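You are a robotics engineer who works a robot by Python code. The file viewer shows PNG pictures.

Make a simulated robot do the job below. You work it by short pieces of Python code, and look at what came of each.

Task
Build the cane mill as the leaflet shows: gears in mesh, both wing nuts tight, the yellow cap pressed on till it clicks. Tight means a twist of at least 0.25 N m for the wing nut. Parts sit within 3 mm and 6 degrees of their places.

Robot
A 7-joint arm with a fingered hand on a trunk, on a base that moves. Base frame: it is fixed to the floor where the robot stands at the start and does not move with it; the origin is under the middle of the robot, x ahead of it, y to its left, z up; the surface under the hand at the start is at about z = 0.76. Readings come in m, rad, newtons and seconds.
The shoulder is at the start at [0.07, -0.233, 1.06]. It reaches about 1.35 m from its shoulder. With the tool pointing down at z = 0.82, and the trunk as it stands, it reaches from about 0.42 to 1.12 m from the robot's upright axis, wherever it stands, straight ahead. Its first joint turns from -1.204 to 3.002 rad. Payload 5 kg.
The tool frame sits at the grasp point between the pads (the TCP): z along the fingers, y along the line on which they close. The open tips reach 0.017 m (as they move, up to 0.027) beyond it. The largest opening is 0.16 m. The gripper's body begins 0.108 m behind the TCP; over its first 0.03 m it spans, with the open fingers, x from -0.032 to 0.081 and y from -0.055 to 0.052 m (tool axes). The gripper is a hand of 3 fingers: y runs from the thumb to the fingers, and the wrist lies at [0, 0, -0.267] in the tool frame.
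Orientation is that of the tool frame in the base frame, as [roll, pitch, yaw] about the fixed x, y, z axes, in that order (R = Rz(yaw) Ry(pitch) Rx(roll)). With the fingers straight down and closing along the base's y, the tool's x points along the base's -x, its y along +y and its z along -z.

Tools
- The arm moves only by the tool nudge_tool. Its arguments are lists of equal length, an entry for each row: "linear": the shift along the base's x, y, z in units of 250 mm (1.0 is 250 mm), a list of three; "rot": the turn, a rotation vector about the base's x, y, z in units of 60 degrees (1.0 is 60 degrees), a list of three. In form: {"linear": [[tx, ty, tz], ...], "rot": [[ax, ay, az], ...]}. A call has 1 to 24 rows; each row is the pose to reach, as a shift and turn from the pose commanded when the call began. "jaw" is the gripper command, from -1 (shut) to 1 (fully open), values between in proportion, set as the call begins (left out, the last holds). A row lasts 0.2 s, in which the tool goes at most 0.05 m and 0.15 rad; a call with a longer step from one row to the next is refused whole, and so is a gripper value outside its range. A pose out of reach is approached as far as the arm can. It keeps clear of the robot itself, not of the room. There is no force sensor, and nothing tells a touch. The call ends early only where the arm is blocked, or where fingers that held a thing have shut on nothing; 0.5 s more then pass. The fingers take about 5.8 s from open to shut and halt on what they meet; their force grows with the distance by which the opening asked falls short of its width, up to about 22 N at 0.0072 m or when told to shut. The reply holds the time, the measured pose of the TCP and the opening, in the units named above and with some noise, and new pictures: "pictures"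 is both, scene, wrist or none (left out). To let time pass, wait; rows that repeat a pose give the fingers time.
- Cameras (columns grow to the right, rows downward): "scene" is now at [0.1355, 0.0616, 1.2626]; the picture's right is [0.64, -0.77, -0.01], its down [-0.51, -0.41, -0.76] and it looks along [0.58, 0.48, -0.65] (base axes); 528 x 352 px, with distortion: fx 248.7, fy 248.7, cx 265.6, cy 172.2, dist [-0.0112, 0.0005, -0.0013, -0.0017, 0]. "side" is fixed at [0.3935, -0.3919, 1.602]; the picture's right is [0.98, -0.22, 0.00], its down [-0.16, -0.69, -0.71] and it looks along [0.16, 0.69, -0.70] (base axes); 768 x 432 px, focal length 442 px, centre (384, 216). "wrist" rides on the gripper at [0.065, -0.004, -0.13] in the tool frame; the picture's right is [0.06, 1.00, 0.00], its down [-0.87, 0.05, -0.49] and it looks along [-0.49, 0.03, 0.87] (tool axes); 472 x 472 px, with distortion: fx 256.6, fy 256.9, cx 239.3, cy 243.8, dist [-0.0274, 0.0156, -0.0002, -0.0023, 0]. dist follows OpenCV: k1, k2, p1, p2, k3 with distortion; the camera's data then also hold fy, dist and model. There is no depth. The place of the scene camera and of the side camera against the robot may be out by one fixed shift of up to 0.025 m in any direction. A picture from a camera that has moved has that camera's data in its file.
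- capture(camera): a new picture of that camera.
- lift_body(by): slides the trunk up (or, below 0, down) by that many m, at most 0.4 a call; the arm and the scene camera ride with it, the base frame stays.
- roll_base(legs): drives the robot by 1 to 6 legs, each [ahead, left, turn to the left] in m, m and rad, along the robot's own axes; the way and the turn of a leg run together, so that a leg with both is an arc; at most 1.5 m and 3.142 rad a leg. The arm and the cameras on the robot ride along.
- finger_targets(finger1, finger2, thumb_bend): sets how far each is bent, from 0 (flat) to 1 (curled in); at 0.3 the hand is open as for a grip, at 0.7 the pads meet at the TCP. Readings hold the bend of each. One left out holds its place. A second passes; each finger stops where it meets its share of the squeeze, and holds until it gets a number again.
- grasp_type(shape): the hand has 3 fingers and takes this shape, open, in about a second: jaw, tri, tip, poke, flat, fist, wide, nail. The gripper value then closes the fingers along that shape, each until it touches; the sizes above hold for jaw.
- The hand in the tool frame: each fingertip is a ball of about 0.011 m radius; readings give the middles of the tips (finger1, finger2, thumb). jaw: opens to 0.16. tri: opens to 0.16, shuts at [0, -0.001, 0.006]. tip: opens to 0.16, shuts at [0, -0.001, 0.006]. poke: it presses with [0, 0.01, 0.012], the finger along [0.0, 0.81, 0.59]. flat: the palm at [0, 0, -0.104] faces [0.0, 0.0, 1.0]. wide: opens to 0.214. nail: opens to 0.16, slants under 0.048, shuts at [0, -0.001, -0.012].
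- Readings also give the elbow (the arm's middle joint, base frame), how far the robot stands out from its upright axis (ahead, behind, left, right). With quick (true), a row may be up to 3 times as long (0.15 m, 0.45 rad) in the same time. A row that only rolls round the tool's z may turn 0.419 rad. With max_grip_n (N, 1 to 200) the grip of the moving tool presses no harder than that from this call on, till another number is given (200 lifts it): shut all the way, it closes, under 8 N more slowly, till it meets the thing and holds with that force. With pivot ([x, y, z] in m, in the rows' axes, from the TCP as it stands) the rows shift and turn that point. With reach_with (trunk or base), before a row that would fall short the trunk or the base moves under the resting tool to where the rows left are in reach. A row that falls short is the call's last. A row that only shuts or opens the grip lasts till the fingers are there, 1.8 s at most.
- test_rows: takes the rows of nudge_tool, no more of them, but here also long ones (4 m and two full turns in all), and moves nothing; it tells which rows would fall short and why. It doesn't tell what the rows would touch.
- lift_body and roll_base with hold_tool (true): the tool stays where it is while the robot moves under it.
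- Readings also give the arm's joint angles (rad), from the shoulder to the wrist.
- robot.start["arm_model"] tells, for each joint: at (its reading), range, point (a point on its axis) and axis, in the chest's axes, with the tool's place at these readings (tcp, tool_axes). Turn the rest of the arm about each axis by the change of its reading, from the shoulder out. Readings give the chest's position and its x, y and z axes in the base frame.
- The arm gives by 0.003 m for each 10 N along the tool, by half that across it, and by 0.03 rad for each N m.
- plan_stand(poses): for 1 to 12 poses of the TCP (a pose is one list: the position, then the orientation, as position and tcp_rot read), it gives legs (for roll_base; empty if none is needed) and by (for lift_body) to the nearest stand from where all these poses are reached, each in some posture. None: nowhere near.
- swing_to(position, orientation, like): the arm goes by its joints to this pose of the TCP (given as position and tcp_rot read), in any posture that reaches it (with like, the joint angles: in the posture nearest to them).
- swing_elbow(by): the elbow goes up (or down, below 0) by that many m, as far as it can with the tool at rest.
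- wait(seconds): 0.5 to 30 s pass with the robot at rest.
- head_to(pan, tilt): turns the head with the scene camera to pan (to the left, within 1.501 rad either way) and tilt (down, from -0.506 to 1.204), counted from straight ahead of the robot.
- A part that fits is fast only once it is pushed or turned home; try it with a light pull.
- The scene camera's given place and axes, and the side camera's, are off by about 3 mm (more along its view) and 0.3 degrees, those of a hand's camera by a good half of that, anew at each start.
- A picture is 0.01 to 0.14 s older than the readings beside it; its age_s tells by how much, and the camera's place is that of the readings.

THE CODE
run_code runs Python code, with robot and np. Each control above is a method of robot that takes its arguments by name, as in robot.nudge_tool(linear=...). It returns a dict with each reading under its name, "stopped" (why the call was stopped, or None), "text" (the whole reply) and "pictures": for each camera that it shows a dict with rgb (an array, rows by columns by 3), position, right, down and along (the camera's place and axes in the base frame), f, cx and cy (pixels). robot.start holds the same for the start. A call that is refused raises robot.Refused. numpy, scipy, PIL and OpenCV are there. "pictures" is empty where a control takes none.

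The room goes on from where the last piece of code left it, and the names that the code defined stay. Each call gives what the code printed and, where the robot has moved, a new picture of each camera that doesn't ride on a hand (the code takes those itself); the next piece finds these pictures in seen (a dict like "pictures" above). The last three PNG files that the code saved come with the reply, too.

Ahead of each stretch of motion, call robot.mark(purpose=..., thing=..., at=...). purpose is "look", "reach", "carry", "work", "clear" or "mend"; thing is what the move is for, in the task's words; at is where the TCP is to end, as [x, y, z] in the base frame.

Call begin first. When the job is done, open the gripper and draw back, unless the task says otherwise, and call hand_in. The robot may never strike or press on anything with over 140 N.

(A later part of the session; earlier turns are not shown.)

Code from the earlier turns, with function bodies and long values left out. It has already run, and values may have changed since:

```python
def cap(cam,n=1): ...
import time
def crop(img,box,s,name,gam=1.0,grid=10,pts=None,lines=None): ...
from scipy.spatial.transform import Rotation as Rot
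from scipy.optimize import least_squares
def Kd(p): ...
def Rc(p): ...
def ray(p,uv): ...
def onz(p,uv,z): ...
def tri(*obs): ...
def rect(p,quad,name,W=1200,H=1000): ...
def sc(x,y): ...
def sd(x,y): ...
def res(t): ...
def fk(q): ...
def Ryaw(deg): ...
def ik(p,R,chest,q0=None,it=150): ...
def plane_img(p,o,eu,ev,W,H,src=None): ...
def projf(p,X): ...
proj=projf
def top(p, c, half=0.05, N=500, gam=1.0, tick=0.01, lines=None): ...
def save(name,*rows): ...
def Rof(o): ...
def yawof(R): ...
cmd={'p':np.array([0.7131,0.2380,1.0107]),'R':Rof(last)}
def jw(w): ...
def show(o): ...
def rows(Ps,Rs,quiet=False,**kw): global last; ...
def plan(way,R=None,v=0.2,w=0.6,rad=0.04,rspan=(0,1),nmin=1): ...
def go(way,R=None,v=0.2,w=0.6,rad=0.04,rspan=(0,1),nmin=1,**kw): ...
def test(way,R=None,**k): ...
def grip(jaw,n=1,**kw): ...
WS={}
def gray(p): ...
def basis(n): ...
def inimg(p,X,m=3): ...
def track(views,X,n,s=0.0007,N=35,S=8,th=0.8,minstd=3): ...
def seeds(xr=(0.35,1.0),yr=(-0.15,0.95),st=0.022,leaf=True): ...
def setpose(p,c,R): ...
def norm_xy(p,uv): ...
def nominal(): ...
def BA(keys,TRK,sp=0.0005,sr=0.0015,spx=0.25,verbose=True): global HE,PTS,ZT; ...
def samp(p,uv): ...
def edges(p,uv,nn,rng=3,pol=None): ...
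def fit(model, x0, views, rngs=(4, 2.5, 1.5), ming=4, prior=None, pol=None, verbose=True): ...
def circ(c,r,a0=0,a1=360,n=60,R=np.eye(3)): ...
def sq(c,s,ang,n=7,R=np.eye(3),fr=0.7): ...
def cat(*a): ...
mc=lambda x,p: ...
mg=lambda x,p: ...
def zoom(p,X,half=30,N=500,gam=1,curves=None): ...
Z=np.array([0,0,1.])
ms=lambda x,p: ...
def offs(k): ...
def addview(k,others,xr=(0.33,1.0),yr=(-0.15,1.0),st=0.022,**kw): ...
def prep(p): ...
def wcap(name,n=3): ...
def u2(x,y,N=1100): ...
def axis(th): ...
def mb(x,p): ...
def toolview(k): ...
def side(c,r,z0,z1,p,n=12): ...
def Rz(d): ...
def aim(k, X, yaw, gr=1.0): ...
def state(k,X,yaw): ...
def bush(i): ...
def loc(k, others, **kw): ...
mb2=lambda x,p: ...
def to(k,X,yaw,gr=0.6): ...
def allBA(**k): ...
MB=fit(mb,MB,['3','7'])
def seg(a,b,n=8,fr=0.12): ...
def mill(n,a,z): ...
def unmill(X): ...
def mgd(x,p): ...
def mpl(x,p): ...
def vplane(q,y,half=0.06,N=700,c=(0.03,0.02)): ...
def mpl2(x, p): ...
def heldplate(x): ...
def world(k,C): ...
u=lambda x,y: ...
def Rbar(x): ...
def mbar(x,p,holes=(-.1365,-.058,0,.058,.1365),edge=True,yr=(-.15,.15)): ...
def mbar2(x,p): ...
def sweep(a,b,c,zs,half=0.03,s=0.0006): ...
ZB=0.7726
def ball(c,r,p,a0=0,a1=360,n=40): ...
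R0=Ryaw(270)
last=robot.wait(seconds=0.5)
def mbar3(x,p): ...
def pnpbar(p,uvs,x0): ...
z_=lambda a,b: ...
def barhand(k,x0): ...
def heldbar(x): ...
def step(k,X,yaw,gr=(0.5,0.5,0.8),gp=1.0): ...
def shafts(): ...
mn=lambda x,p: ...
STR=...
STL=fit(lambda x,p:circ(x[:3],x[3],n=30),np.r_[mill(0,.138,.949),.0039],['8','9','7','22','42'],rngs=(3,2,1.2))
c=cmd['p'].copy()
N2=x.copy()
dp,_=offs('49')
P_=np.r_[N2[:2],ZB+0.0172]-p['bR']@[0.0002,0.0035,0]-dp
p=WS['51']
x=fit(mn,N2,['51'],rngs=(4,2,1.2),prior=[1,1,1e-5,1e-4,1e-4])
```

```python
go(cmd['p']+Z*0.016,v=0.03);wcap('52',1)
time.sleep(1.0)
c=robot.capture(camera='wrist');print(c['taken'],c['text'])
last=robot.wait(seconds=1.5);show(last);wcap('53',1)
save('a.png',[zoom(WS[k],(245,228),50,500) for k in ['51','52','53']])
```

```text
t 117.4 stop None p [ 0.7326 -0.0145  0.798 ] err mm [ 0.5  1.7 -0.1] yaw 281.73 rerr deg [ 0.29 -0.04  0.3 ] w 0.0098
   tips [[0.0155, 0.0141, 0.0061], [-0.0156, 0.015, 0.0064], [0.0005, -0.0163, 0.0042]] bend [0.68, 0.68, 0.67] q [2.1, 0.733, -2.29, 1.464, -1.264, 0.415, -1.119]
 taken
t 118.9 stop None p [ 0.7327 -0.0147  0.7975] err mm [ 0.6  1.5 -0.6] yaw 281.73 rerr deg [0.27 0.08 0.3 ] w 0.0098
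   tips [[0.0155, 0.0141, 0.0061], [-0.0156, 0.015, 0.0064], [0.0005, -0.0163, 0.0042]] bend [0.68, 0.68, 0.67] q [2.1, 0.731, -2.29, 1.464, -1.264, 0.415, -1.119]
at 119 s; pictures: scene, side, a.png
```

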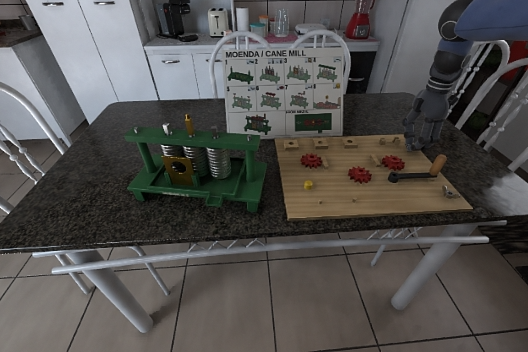

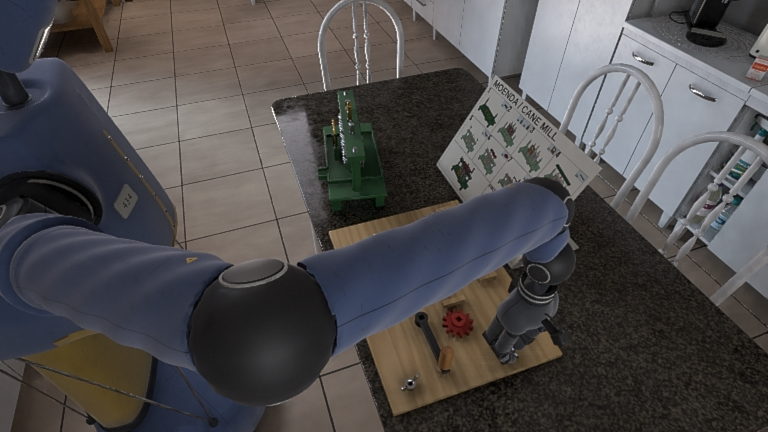

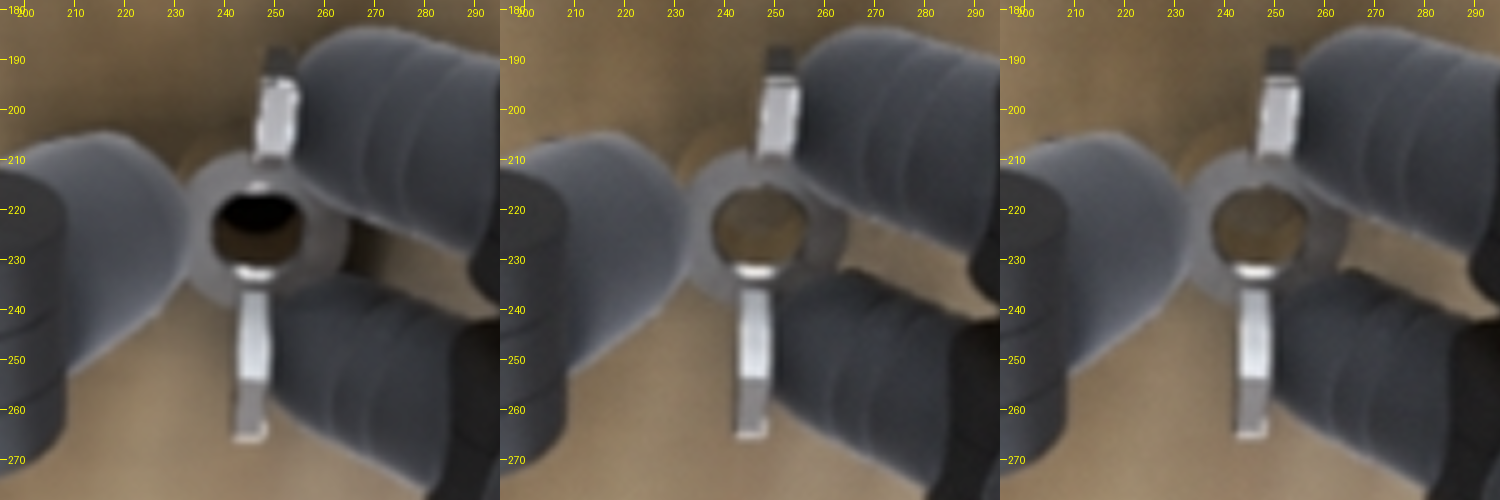

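```python
robot.mark(purpose='carry',thing='wing nut',at=list(STL[:3]+Z*0.018))
mh=lambda x,p:circ(x[:3],x[3],n=40)
def nuthand(k,z=-0.0067):
    y=fit(mh,[-0.0045,-0.0005,z,.005],[toolview(k)],rngs=(3,2,1.2),prior=[1,1,1e-6,1e-3],verbose=False);print('nut in hand',np.round(y*1e3,2));return y
nuthand('51',-.0065);y=nuthand('53')
held={'t':R0.T@(y[:3]-Z*0.0105),'R':R0.T}
STL3=mill(0,0.138,0.9475)
P_,R_=aim('43',STL3+Z*0.008,440-270,gr=0.3)
c=cmd['p']
way=[c+Z*0.12,[0.65,0.45,1.02],[0.585,0.755,1.02],P_+Z*0.03,P_];print(test(way,R_,v=0.22,rad=0.08,rspan=(.1,.92)))
Ps,Rs=plan(way,R_,v=0.22,rad=0.08,rspan=(.04,.97));print(max(np.linalg.norm(np.diff(Ps,axis=0),axis=1)),max(Rot.from_matrix(a@b.T).magnitude() for a,b in zip(Rs[1:],Rs[:-1])))
```

```text
nut in hand [-4.17 -0.9  -6.5   5.23]
nut in hand [-3.94 -1.19 -6.7   5.39]
every row is in reach
fingertips at the last pose, as now bent (base frame): [[0.553, 0.78, 0.967], [0.547, 0.751, 0.966], [0.519, 0.771, 0.969]]
0.050308686596099814 0.15493110695306359
at 119 s; pictures: scene, side
```

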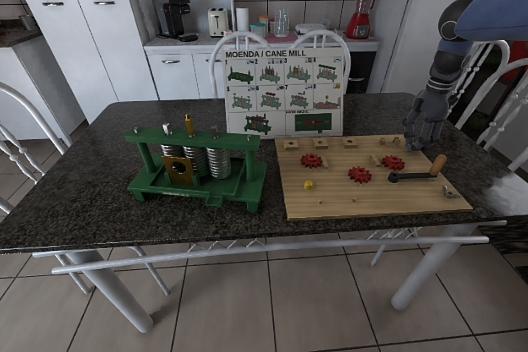

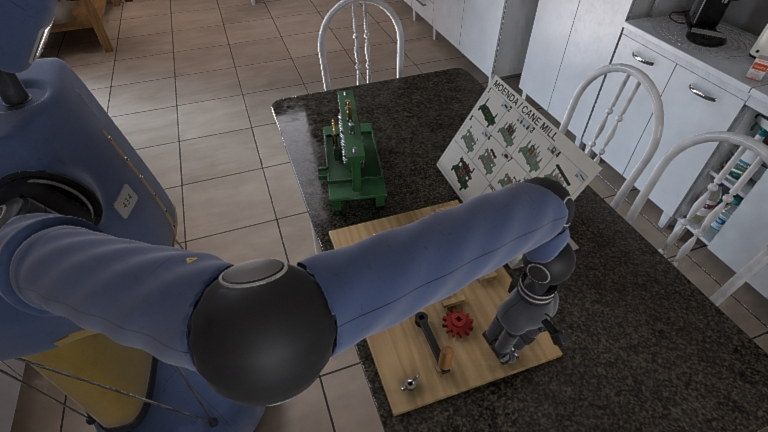

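```python
go([c+Z*0.12,[0.66,0.42,1.02],[0.61,0.70,1.02]],400,v=0.23,w=0.7,rad=0.08,rspan=(.06,1));wcap('54')
go([[0.585,0.76,1.015],P_+Z*0.025,P_],R_,v=0.1,rad=0.04,rspan=(0,.8));wcap('55')
loc('54',['43','22','7','3']);loc('55',['43','10','7','54']);allBA(verbose=3)
MB=fit(mb,MB,['3','7']);nrm=np.array([np.cos(MB[3]),np.sin(MB[3]),0]);ax=axis(MB[3]);MY=np.degrees(MB[3])
STL=fit(lambda x,p:circ(x[:3],x[3],n=30),np.r_[mill(0,.138,.9477),.0041],['8','9','7','22','42'],rngs=(2,1.2));print(unmill(STL[:3]))
y=nuthand('55');held={'t':R0.T@(y[:3]-Z*0.0105),'R':R0.T};e,r_=state('55',STL[:3],170)
save('a.png',[zoom(WS['54'],(236,236),236,700,.8,curves=[mc(STL,0),mc(STR,0)]),zoom(WS['55'],(236,236),236,700,.8)])
save('b.png',[zoom(WS['53'],(245,222),50,700),zoom(WS['55'],(245,222),50,700,curves=[mc(STL,0)])])
```

```text
t 124.0 stop None p [0.611  0.7021 1.0213] err mm [1.  2.1 1.3] yaw 40.11 rerr deg [-0.18  0.07  0.11] w 0.0098
   tips [[0.0155, 0.0141, 0.0061], [-0.015, 0.015, 0.0053], [0.0001, -0.0162, 0.0057]] bend [0.68, 0.68, 0.67] q [2.361, -0.199, -2.087, 1.306, -1.115, 0.916, -2.328]
t 127.2 stop None p [0.5365 0.7683 0.9716] err mm [ 1.3  0.8 -1.5] yaw 80.21 rerr deg [-0.09  0.13  0.27] w 0.0098
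   tips [[0.0155, 0.0141, 0.0061], [-0.015, 0.015, 0.0053], [0.0001, -0.0162, 0.0057]] bend [0.68, 0.68, 0.67] q [2.391, -0.267, -2.063, 1.426, -0.93, 0.874, -2.756]
tracks 54 138
loc 54 [-0.31 -0.3  -0.29 -1.82 -0.78 -1.16] med px 0.041
tracks 55 120
loc 55 [-1.39 -0.36  1.03 -0.06  1.12 -1.19] med px 0.031
HE mm/mrad [-1.2805 -0.4412 -0.3111  2.0959  0.664   0.3785] sd [0.1416 0.1313 0.833  0.2572 0.2456 0.3335 0.8277] ZT 0.76068317519274 med px 0.03043212377084631
51 54 vs cam [-0.1 -0.3 -1.  -0.1 -0.7  1. ] vs tcp [-0.4  0.2  0.   0.9  0.1  1.3]
54 226 vs cam [ 0.9 -0.1  0.1 -2.  -1.1 -0.2] vs tcp [-0.5 -0.6 -0.8 -1.8 -0.9 -1.9]
55 120 vs cam [-0.3  0.5  0.6  0.1  1.5 -0.5] vs tcp [-1.1 -0.8  1.1 -0.9  0.4 -1.8]
time 20.770040273666382
fit [0.52832, 0.63083, 0.82986, -0.08025, 0.05797, 0.01615] n [118, 104] med 0.13
fit [0.53932, 0.7685, 0.94799, 0.00416] n [30, 30, 29, 29, 29] med 0.1
[-0.0001  0.1381  0.948 ]
nut in hand [-3.66 -1.03 -6.7   5.4 ]
held - target mm [-0.36 -0.78  7.57] deg [-0.21  0.09  0.11]
at 127 s; pictures: scene, side, a.png, b.png
```

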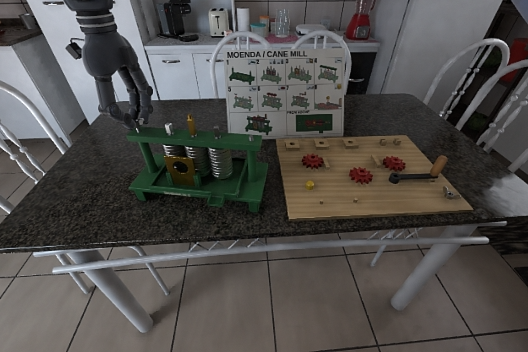

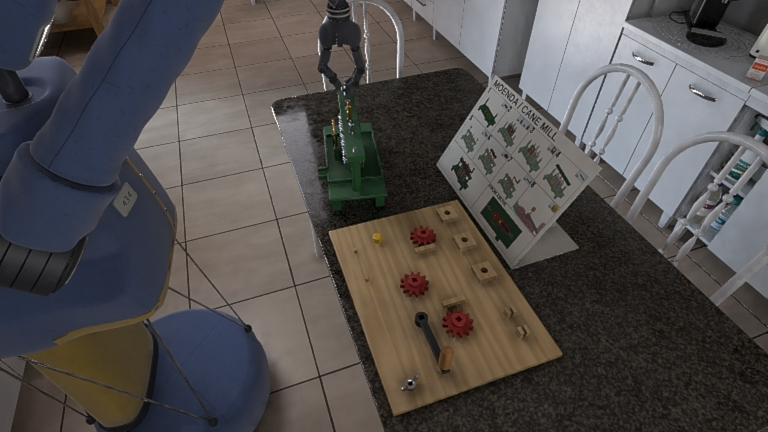

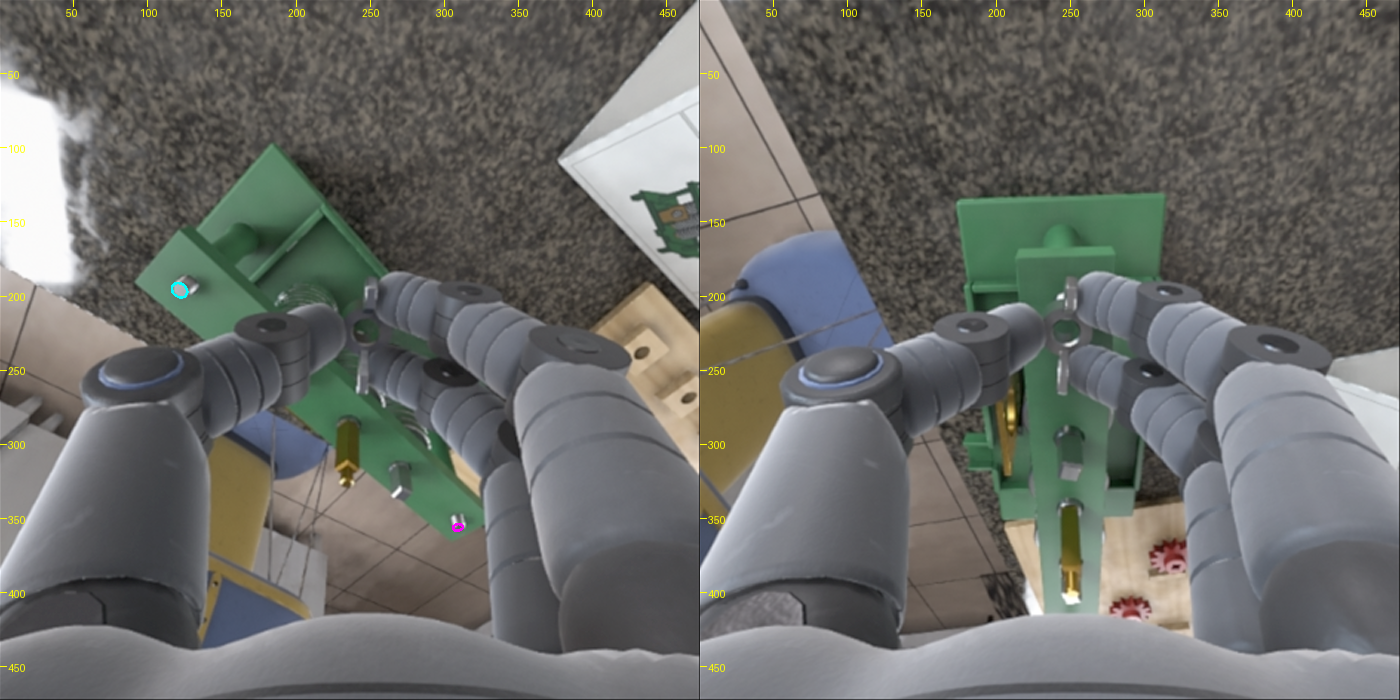

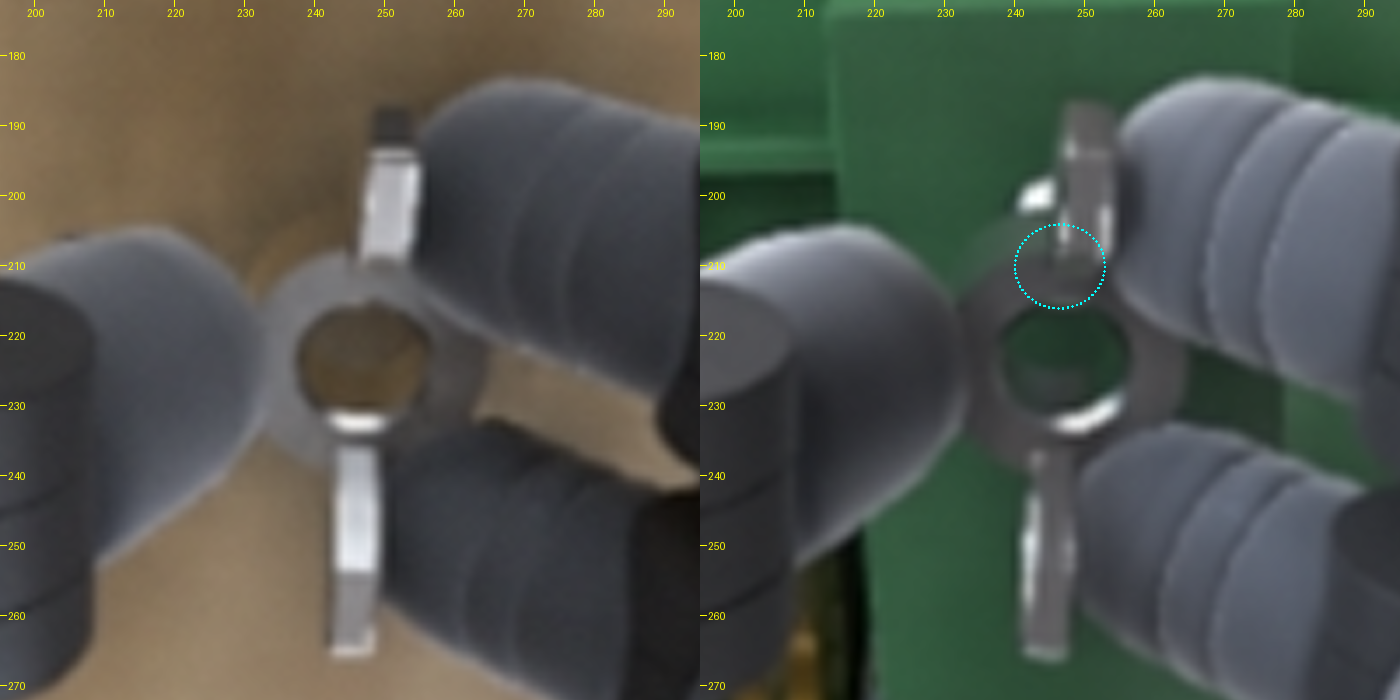

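```python
held['t']=held['t']-[0.0003,0,0]
e,r_=state('55',STL[:3],170)
P_=cmd['p']-e*[.8,.8,1]
go([P_+Z*0.004,P_-Z*0.004],v=0.015,rad=.002);wcap('56');loc('56',['55','54'])
y=nuthand('56');e,r_=state('56',STL[:3],170)
save('b.png',[zoom(WS[k],(245,222),50,700,.8,curves=[mc(STL,0)]) for k in ['55','56']])
```

```text
held - target mm [-0.41 -1.08  7.58] deg [-0.21  0.09  0.11]
t 128.3 stop None p [0.5356 0.7697 0.9627] err mm [0.1 1.4 1.2] yaw 80.21 rerr deg [0.02 0.11 0.27] w 0.0098
   tips [[0.0155, 0.0141, 0.0061], [-0.0149, 0.0135, 0.0061], [-0.0006, -0.0164, 0.0036]] bend [0.68, 0.68, 0.67] q [2.377, -0.271, -2.065, 1.429, -0.923, 0.86, -2.749]
tracks 56 190
loc 56 [ 0.14 -0.42 -0.19 -2.29  0.72 -0.44] med px 0.021
nut in hand [-4.1  -1.53 -6.7   5.28]
held - target mm [ 0.05  0.01 -3.06] deg [-0.18  0.08  0.12]
at 128 s; pictures: scene, side, b.png
```

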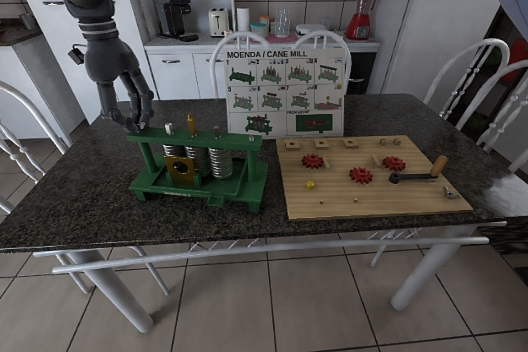

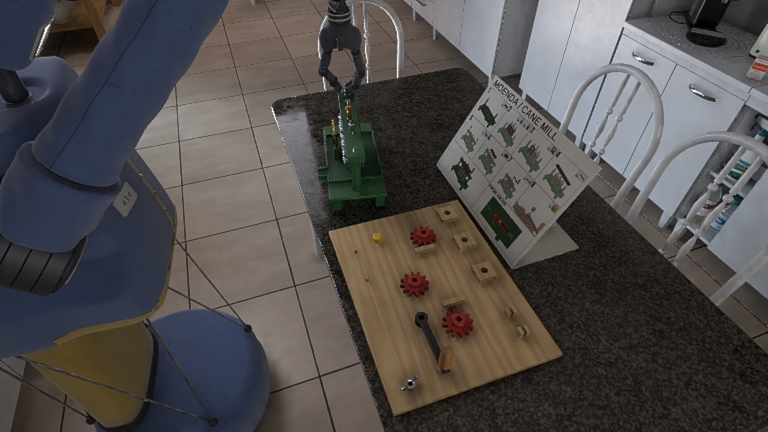

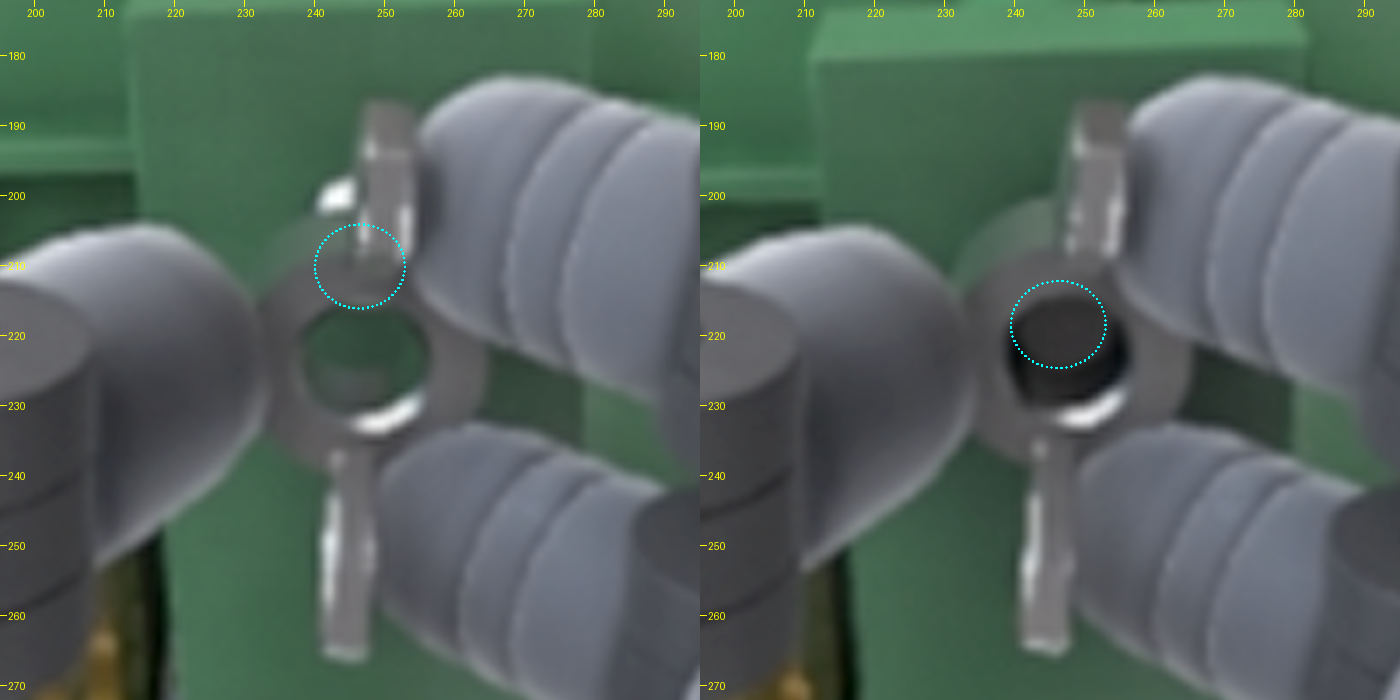

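```python
p=WS['45'];N45=fit(mn,[0.7305,-0.0152,0.7835,.005,.0105],['44','45','24'],rngs=(2,1.2),prior=[1,1,1e-6,1,1])
def f(x):
    d=np.array([np.cos(x[2]),np.sin(x[2]),0]);return (proj(p,[N45[:3]+s*d*x[0]+Z*x[1] for s in(1,-1)])-[[251.5,193.5],[244.7,266.3]]).ravel()
r=least_squares(f,[.022,.009,np.radians(281)],x_scale=1e-3);print(r.x,r.fun);WR,WZ=r.x[:2]
def mnut(x,p):
    c=x[:3];d=np.array([np.cos(x[3]),np.sin(x[3]),0]);n=np.array([-d[1],d[0],0]);t=.0018;a=np.degrees(x[3])
    o=[circ(c,.0052,n=24)]
    for s in(1,-1):
        P1=c+s*d*WR+Z*WZ;P2=c+s*d*.0155+Z*(WZ-.001)
        o+=[seg(P1+n*t,P2+n*t,6),seg(P1-n*t,P2-n*t,6)]
        if (P1-c)[:2]@(c-p['position'])[:2]>0: o.append(seg(P1+n*t,P1-n*t,8,.25))
    return cat(*o)
def nutfit(k,ST,z,ang,rngs=(4,2,1.2)):
    x=fit(mnut,np.r_[ST[:2],z,np.radians(ang)],[k],rngs=rngs,prior=[2e-5,2e-5,1,1],verbose=False);p=WS[k]
    print(k,'nut top z %.4f'%x[2],'angle %.1f'%np.degrees(x[3]),'| hand yaw %.2f'%yawof(p['bR']),'lag %.2f'%((yawof(p['bR'])-yawof(p['cmd']['R'])+180)%360-180),'in hand',np.round(p['bR'].T@(x[:3]-p['bp'])*1e3,1),'dp',np.round(offs(k)[0]*1e3,1));return x
def screw(deg,dz,piv,w=0.14,**kw):
    n=int(np.ceil(abs(np.radians(deg))/w));c0=cmd['p'].copy();Rs0=cmd['R'].copy()
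    fr=np.arange(1,n+1)/n;Ps=[piv+Rz(-deg*t)@(c0-piv)+Z*dz*t for t in fr];Rs=[Rz(-deg*t)@Rs0 for t in fr]
    for i in range(0,n,24):
        o=rows(Ps[i:i+24],Rs[i:i+24],**kw)
        if o['stopped']: break
    return o
xn=nutfit('56',STL,0.955,80)
robot.mark(purpose='work',thing='wing nut',at=list(STL[:3]+Z*0.008))
piv=STL[:3]-offs('56')[0]
screw(120,-0.002,piv);wcap('57');loc('57',['55','56','54','10'])
xn2=nutfit('57',STL,0.953,320)
save('b.png',[zoom(WS[k],(245,222),50,700,.8,curves=[mnut(x,WS[k])]) for k,x in [('56',xn),('57',xn2)]])
```

```text
fit [0.73043, -0.01512, 0.7835, 0.00542, 0.01054] n [62, 60, 62] med 0.13
[0.0225 0.0108 4.911 ] [-0.4916  0.02   -0.5744  0.0353]
56 nut top z 0.9547 angle 80.1 | hand yaw 80.12 lag 0.17 in hand [0.7 3.6 7.5] dp [0.2 0.1 0.6]
t 131.7 stop None p [0.5429 0.7722 0.9615] err mm [1.9 0.7 2. ] yaw 320.18 rerr deg [0.18 0.15 0.24] w 0.01
   tips [[0.0153, 0.0138, 0.0061], [-0.0155, 0.0148, 0.0063], [-0.0006, -0.0164, 0.0036]] bend [0.68, 0.68, 0.67] q [2.231, -0.239, -1.881, 1.353, -1.239, 0.726, -0.833]
tracks 57 97
loc 57 [-0.71 -0.57  0.2  -0.89  0.47  2.53] med px 0.038
57 nut top z 0.9540 angle 322.2 | hand yaw 320.31 lag 0.36 in hand [0.1 3.8 7.6] dp [ 0.7 -0.1  2. ]
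at 132 s; pictures: scene, side, b.png
```

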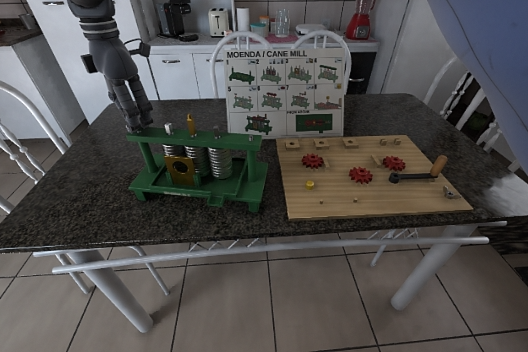

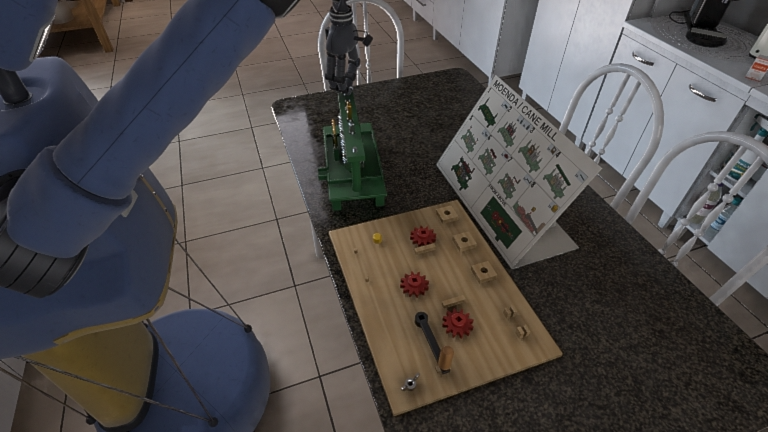

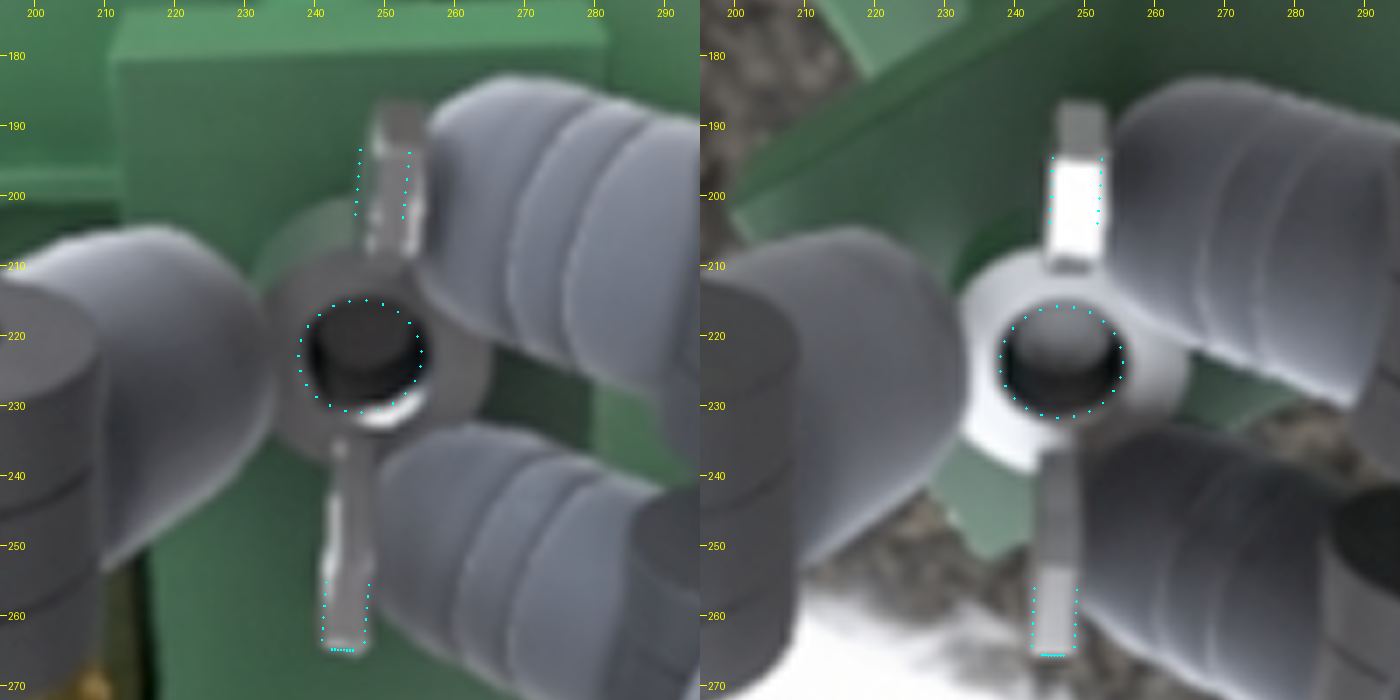

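```python
piv=STL[:3]-np.array([0.0005,0,0])
screw(205,-0.0013,piv,w=0.1495);wcap('58');loc('58',['55','57','54','10','43'])
xn=nutfit('58',STL,0.9525,117)
save('b.png',[zoom(WS[k],(245,222),50,700,.8,curves=[mnut(x,WS[k])]) for k,x in [('57',xn2),('58',xn)]])
```

```text
t 136.8 stop None p [0.536  0.7671 0.9612] err mm [0.4 0.5 3. ] yaw 115.16 rerr deg [ 0.01 -0.01  0.22] w 0.0091
   tips [[0.0153, 0.0138, 0.0061], [-0.0155, 0.0148, 0.0063], [-0.001, -0.0158, 0.0047]] bend [0.68, 0.68, 0.68] q [2.215, -0.225, -1.852, 1.374, -1.269, 0.691, 2.749]
tracks 58 187
loc 58 [-0.08 -0.42 -0.04  0.42  0.31  1.2 ] med px 0.052
58 nut top z 0.9538 angle 117.5 | hand yaw 115.25 lag 0.31 in hand [0.4 3.8 6.5] dp [ 0.5 -0.1  2. ]
at 137 s; pictures: scene, side, b.png
```

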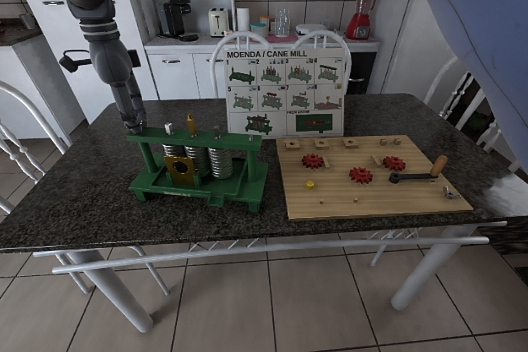

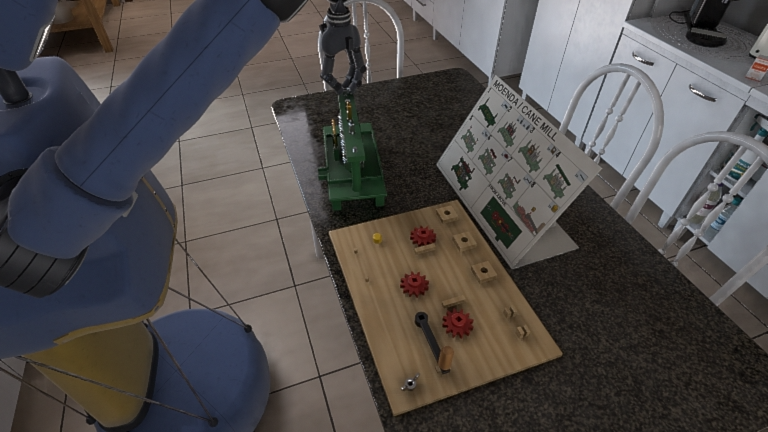

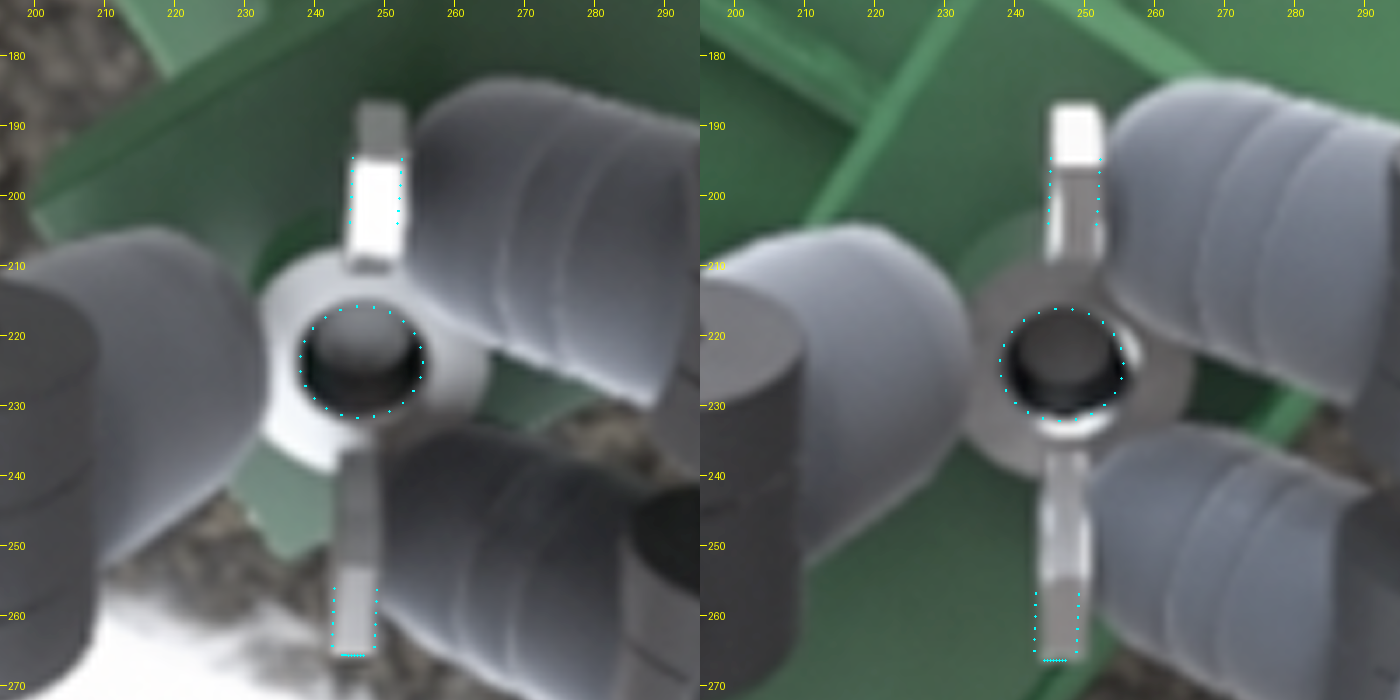

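```python
def rewind(ST,deg,ztcp,dp,name=None):
    grip(jw(0.034),quiet=True)
    c=cmd['p'].copy();Rs0=cmd['R'].copy();ctr=np.r_[ST[:2],ztcp]-dp;up=ctr+Z*0.027
    n=int(np.ceil(np.radians(deg)/0.40))
    Ps=[c+(up-c)*t for t in(.3,.7,1)]+[up]*n+[up+(ctr-up)*t for t in(.35,.7,.92,1)]
    roll=lambda a:Rs0@Rot.from_euler('z',-a,degrees=True).as_matrix()
    Rs=[Rs0]*3+[roll(deg*(i+1)/n) for i in range(n)]+[roll(deg)]*4
    return rows(Ps,Rs)
rewind(STL,326,0.9595,np.array([0.0005,0,0.0006]));wcap('59');loc('59',['55','56'])
xn=nutfit('59',STL,0.953,117)
save('b.png',[zoom(WS['59'],(245,222),60,800,.8,curves=[mnut(xn,WS['59']),mc(STL,0)])])
```

```text
t 143.2 stop None p [0.538  0.7684 0.9591] err mm [-0.8 -0.1  0.2] yaw 81.07 rerr deg [-0.17  0.33  0.13] w 0.0344
   tips [[0.0156, 0.0277, 0.0071], [-0.0148, 0.0279, 0.0057], [0.0003, -0.0295, 0.0055]] bend [0.61, 0.61, 0.61] q [2.381, -0.276, -2.082, 1.428, -0.901, 0.867, -2.756]
tracks 59 196
loc 59 [ 0.28 -0.36 -0.66 -0.17  0.82 -0.56] med px 0.014
59 nut top z 0.9522 angle 118.0 | hand yaw 81.05 lag 0.11 in hand [-0.2  1.   6.2] dp [-0.4  0.4 -0.4]
at 143 s; pictures: scene, side, b.png
```

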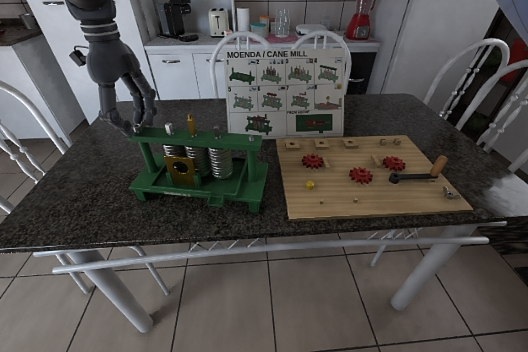

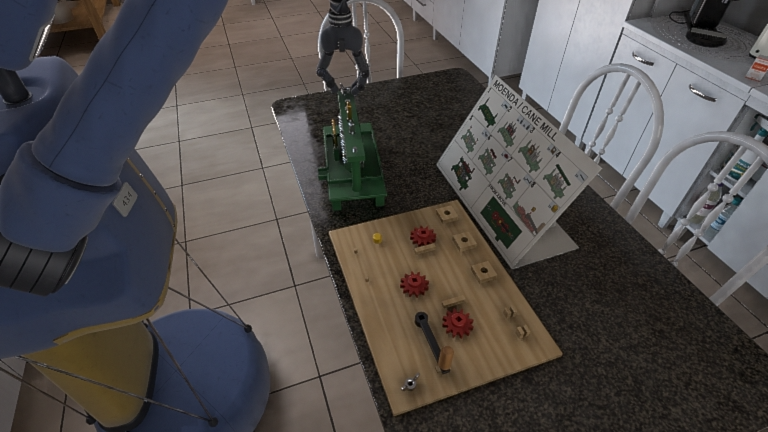

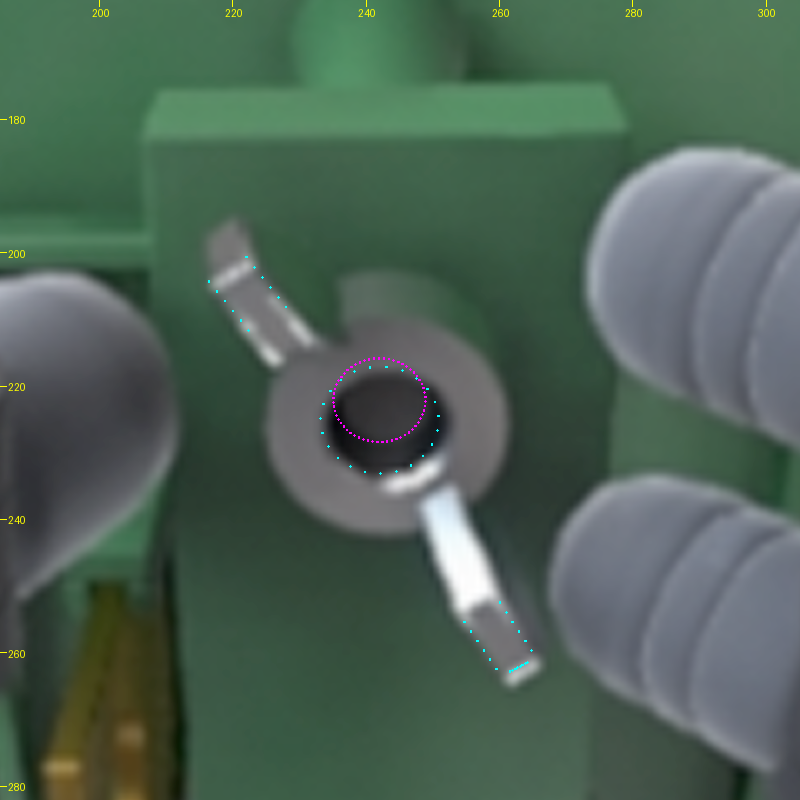

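```python
def mnut(x,p):
    c=x[:3];d=np.array([np.cos(x[3]),np.sin(x[3]),0]);n=np.array([-d[1],d[0],0]);t=.00175;a=np.degrees(x[3])
    o=[circ(c,.01054,a+25,a+155,16),circ(c,.01054,a+205,a+335,16)]
    for s in(1,-1):
        P1=c+s*d*WR+Z*WZ;P2=c+s*d*.0155+Z*(WZ-.001)
        o+=[seg(P1+n*t,P2+n*t,6),seg(P1-n*t,P2-n*t,6)]
        if (P1-c)[:2]@(c-p['position'])[:2]>0: o.append(seg(P1+n*t,P1-n*t,8,.25))
    return cat(*o)
x=fit(mnut,np.r_[STL[:2],.953,np.radians(118)],['58','59'],rngs=(2,1.2));print((x[:2]-STL[:2])*1e3)
x=fit(mnut,np.r_[STL[:2],.953,np.radians(118)],['59'],rngs=(2,1.2));print((x[:2]-STL[:2])*1e3)
def spin(deg,dz=0,w=0.3,**kw):
    # clockwise roll about the tool's own axis, sinking in a few separate rows
    n=int(np.ceil(abs(np.radians(deg))/w));c=cmd['p'].copy();Rs0=cmd['R'].copy()
    Ps=[c+Z*dz]*(n+1);Rs=[Rs0@Rot.from_euler('z',a,degrees=True).as_matrix() for a in np.linspace(min(6,deg/2),deg,n+1)]
    return rows(Ps,Rs,**kw)
grip(-1,n=5,max_grip_n=8);wcap('60');loc('60',['55','59'])
xn=nutfit('60',STL,0.953,86,rngs=(6,4,2,1.2))
save('b.png',[zoom(WS['60'],(245,222),60,800,.8,curves=[mnut(xn,WS['60']),mc(STL,0)])])
```

```text
fit [0.53991, 0.76846, 0.95367, 2.06883] n [54, 64] med 0.17
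[ 0.5892 -0.0386]
fit [0.53989, 0.7685, 0.95379, 2.05384] n [64] med 0.1
[0.5627 0.0011]
t 145.5 stop None p [0.5376 0.7703 0.9585] err mm [-1.2  1.8 -0.4] yaw 81.07 rerr deg [-0.04  0.43  0.13] w 0.0134
   tips [[0.0148, 0.0108, 0.0056], [-0.0153, 0.0238, 0.0059], [-0.0002, -0.0175, 0.0046]] bend [0.7, 0.63, 0.67] q [2.379, -0.276, -2.08, 1.428, -0.899, 0.867, -2.756]
tracks 60 225
loc 60 [-0.13 -0.27 -0.65 -1.3   0.27  0.57] med px 0.021
60 nut top z 0.9529 angle 89.4 | hand yaw 81.13 lag 0.19 in hand [-0.7  1.8  5.2] dp [-1.1  1.  -0.7]
at 146 s; pictures: scene, side, b.png
```

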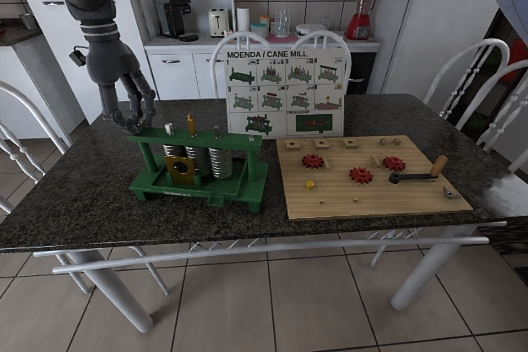

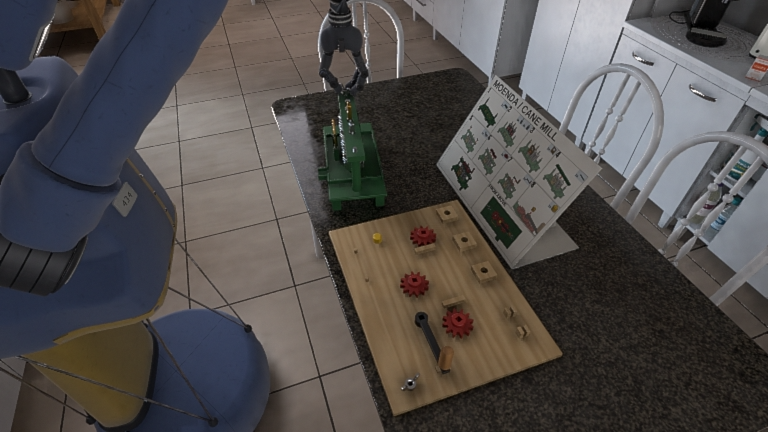

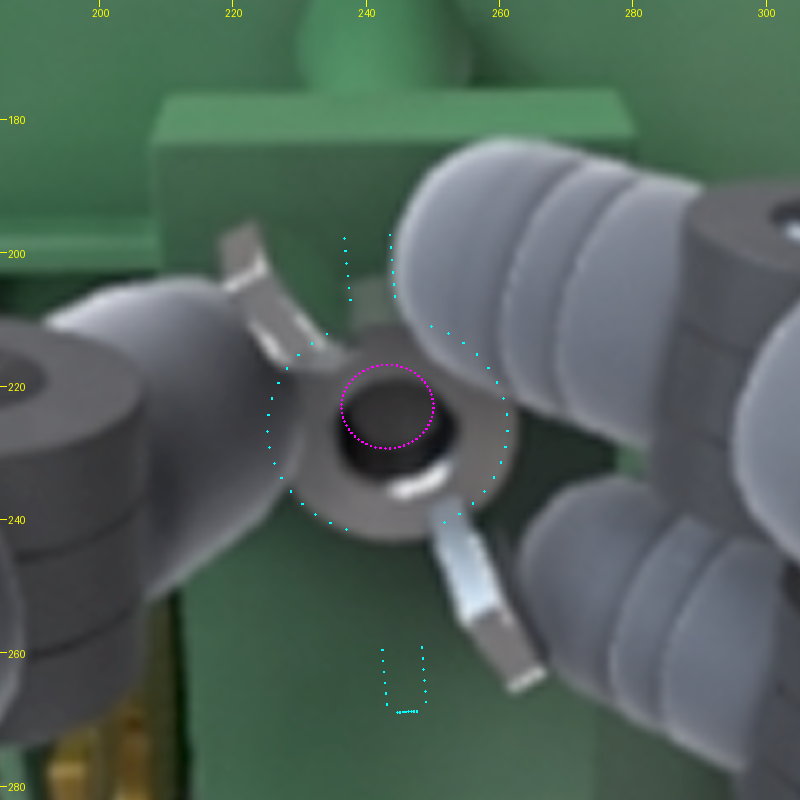

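```python
def nutfree(k,ST,z,ang,pr=3e-4,rngs=(3,2,1.2)):
    x=fit(mnut,np.r_[ST[:2],z,np.radians(ang)],[k],rngs=rngs,prior=[pr,pr,1,1],verbose=False);p=WS[k]
    print(k,'nut off',np.round((x[:2]-ST[:2])*1e3,2),'top z %.4f'%x[2],'angle %.1f'%(np.degrees(x[3])%360),'| hand yaw %.2f'%yawof(p['bR']),'lag %.2f'%((yawof(p['bR'])-yawof(p['cmd']['R'])+180)%360-180),'in hand',np.round(p['bR'].T@(x[:3]-p['bp'])*1e3,1),'dp',np.round(offs(k)[0]*1e3,1));return x
def screw(deg,dz,ST,th,w=0.149,**kw):
    n=int(np.ceil(abs(np.radians(deg))/w));c0=cmd['p'].copy();Rs0=cmd['R'].copy()
    fr=np.arange(1,n+1)/n;Rs=[Rz(-deg*t)@Rs0 for t in fr];Ps=[np.r_[ST[:2]-(R@th)[:2],c0[2]+dz*t] for R,t in zip(Rs,fr)]
    m=int(np.ceil(n/np.ceil(n/24)))
    for i in range(0,n,m):
        o=rows(Ps[i:i+m],Rs[i:i+m],quiet=i+m<n,**kw)
        if o['stopped']: break
    return o
SL_=np.array([0.5399,0.7685,0.948])
xn=nutfree('60',SL_,0.9537,117);p=WS['60'];th=p['bR'].T@(xn[:3]-p['bp'])
screw(330,-0.002,SL_-[0.0003,0.0002,0],th);wcap('61');loc('61',['58','59'])
xn=nutfree('61',SL_,0.952,147,rngs=(5,3,2,1.2))
save('b.png',[zoom(WS['61'],(245,222),60,800,.8,curves=[mnut(xn,WS['61']),circ(SL_,.0042)])])
```

```text
60 nut off [ 0.05 -0.01] top z 0.9536 angle 116.6 | hand yaw 81.13 lag 0.19 in hand [-0.6  2.4  4.6] dp [-1.1  1.  -0.7]
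t 154.3 stop None p [0.5356 0.7689 0.956 ] err mm [-1.6  0.9 -0.9] yaw 110.98 rerr deg [-0.01  0.2   0.04] w 0.0127
   tips [[0.0148, 0.0108, 0.0056], [-0.0156, 0.0223, 0.0062], [-0.0005, -0.0175, 0.0059]] bend [0.7, 0.64, 0.67] q [2.19, -0.225, -1.827, 1.361, -1.302, 0.668, 2.803]
tracks 61 249
loc 61 [ 0.94 -0.3   0.39 -0.33 -0.11  0.92] med px 0.022
61 nut off [0.02 0.01] top z 0.9528 angle 149.6 | hand yaw 111.04 lag 0.10 in hand [-1.3  3.3  3.9] dp [-0.8  0.5 -0.3]
at 154 s; pictures: scene, side, b.png
```

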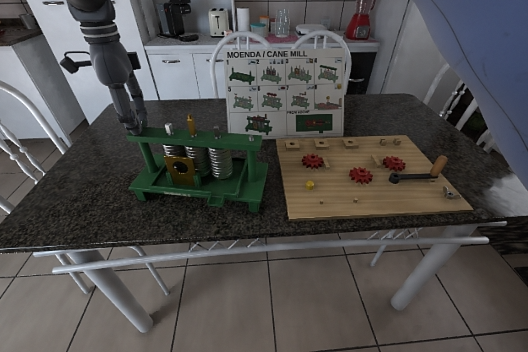

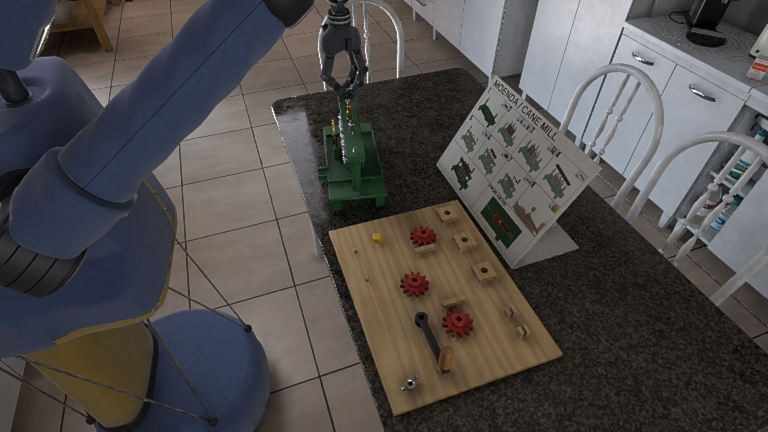

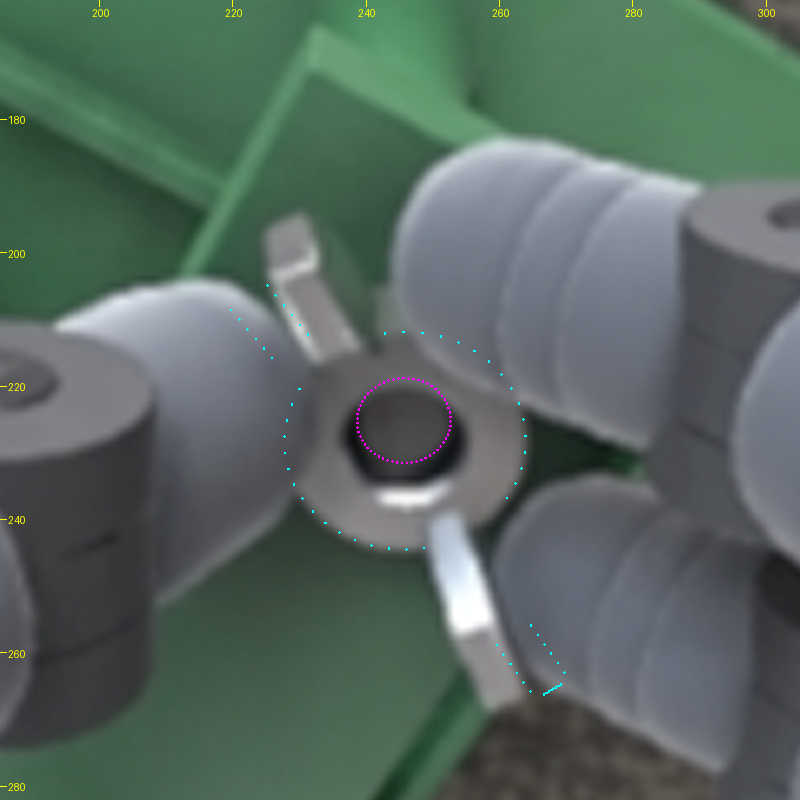

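```python
xn=nutfree('61',SL_,0.9525,139);p=WS['61'];th=np.array([-0.001,0.003,0])
screw(13,0,SL_-[0.0,0.0003,0],th)
rewind(SL_-Ryaw(95)@[0,0.0025,0],357,0.9585,np.array([-0.0004,0.0004,-0.0003]));wcap('62');loc('62',['59','58'])
xn=nutfree('62',SL_,0.9525,126)
save('b.png',[zoom(WS['62'],(245,222),60,800,.8,curves=[mnut(xn,WS['62']),circ(SL_,.0042)])])
```

```text
61 nut off [0.01 0.01] top z 0.9527 angle 139.2 | hand yaw 111.04 lag 0.10 in hand [-1.3  3.3  4. ] dp [-0.8  0.5 -0.3]
t 155.1 stop None p [0.5373 0.7704 0.9559] err mm [ 0.5  1.6 -1. ] yaw 97.98 rerr deg [0.13 0.38 0.03] w 0.0134
   tips [[0.0148, 0.0108, 0.0056], [-0.0156, 0.0223, 0.0062], [-0.0005, -0.0175, 0.0059]] bend [0.7, 0.64, 0.67] q [2.182, -0.227, -1.817, 1.353, -1.319, 0.663, 3.021]
t 162.0 stop None p [0.5386 0.7691 0.9592] err mm [0.8 1.2 0.4] yaw 95.11 rerr deg [-0.01  0.19  0.17] w 0.0335
   tips [[0.0151, 0.0276, 0.0063], [-0.0148, 0.027, 0.0058], [0.0001, -0.029, 0.0056]] bend [0.61, 0.62, 0.62] q [2.389, -0.274, -2.089, 1.435, -0.88, 0.873, -2.988]
tracks 62 175
loc 62 [-0.2  -1.1  -0.86 -1.11  0.74 -0.37] med px 0.023
62 nut off [-0.01  0.  ] top z 0.9524 angle 125.1 | hand yaw 95.05 lag 0.11 in hand [0.8 1.9 6.8] dp [ 0.3 -0.3  0.4]
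at 162 s; pictures: scene, side, b.png
```

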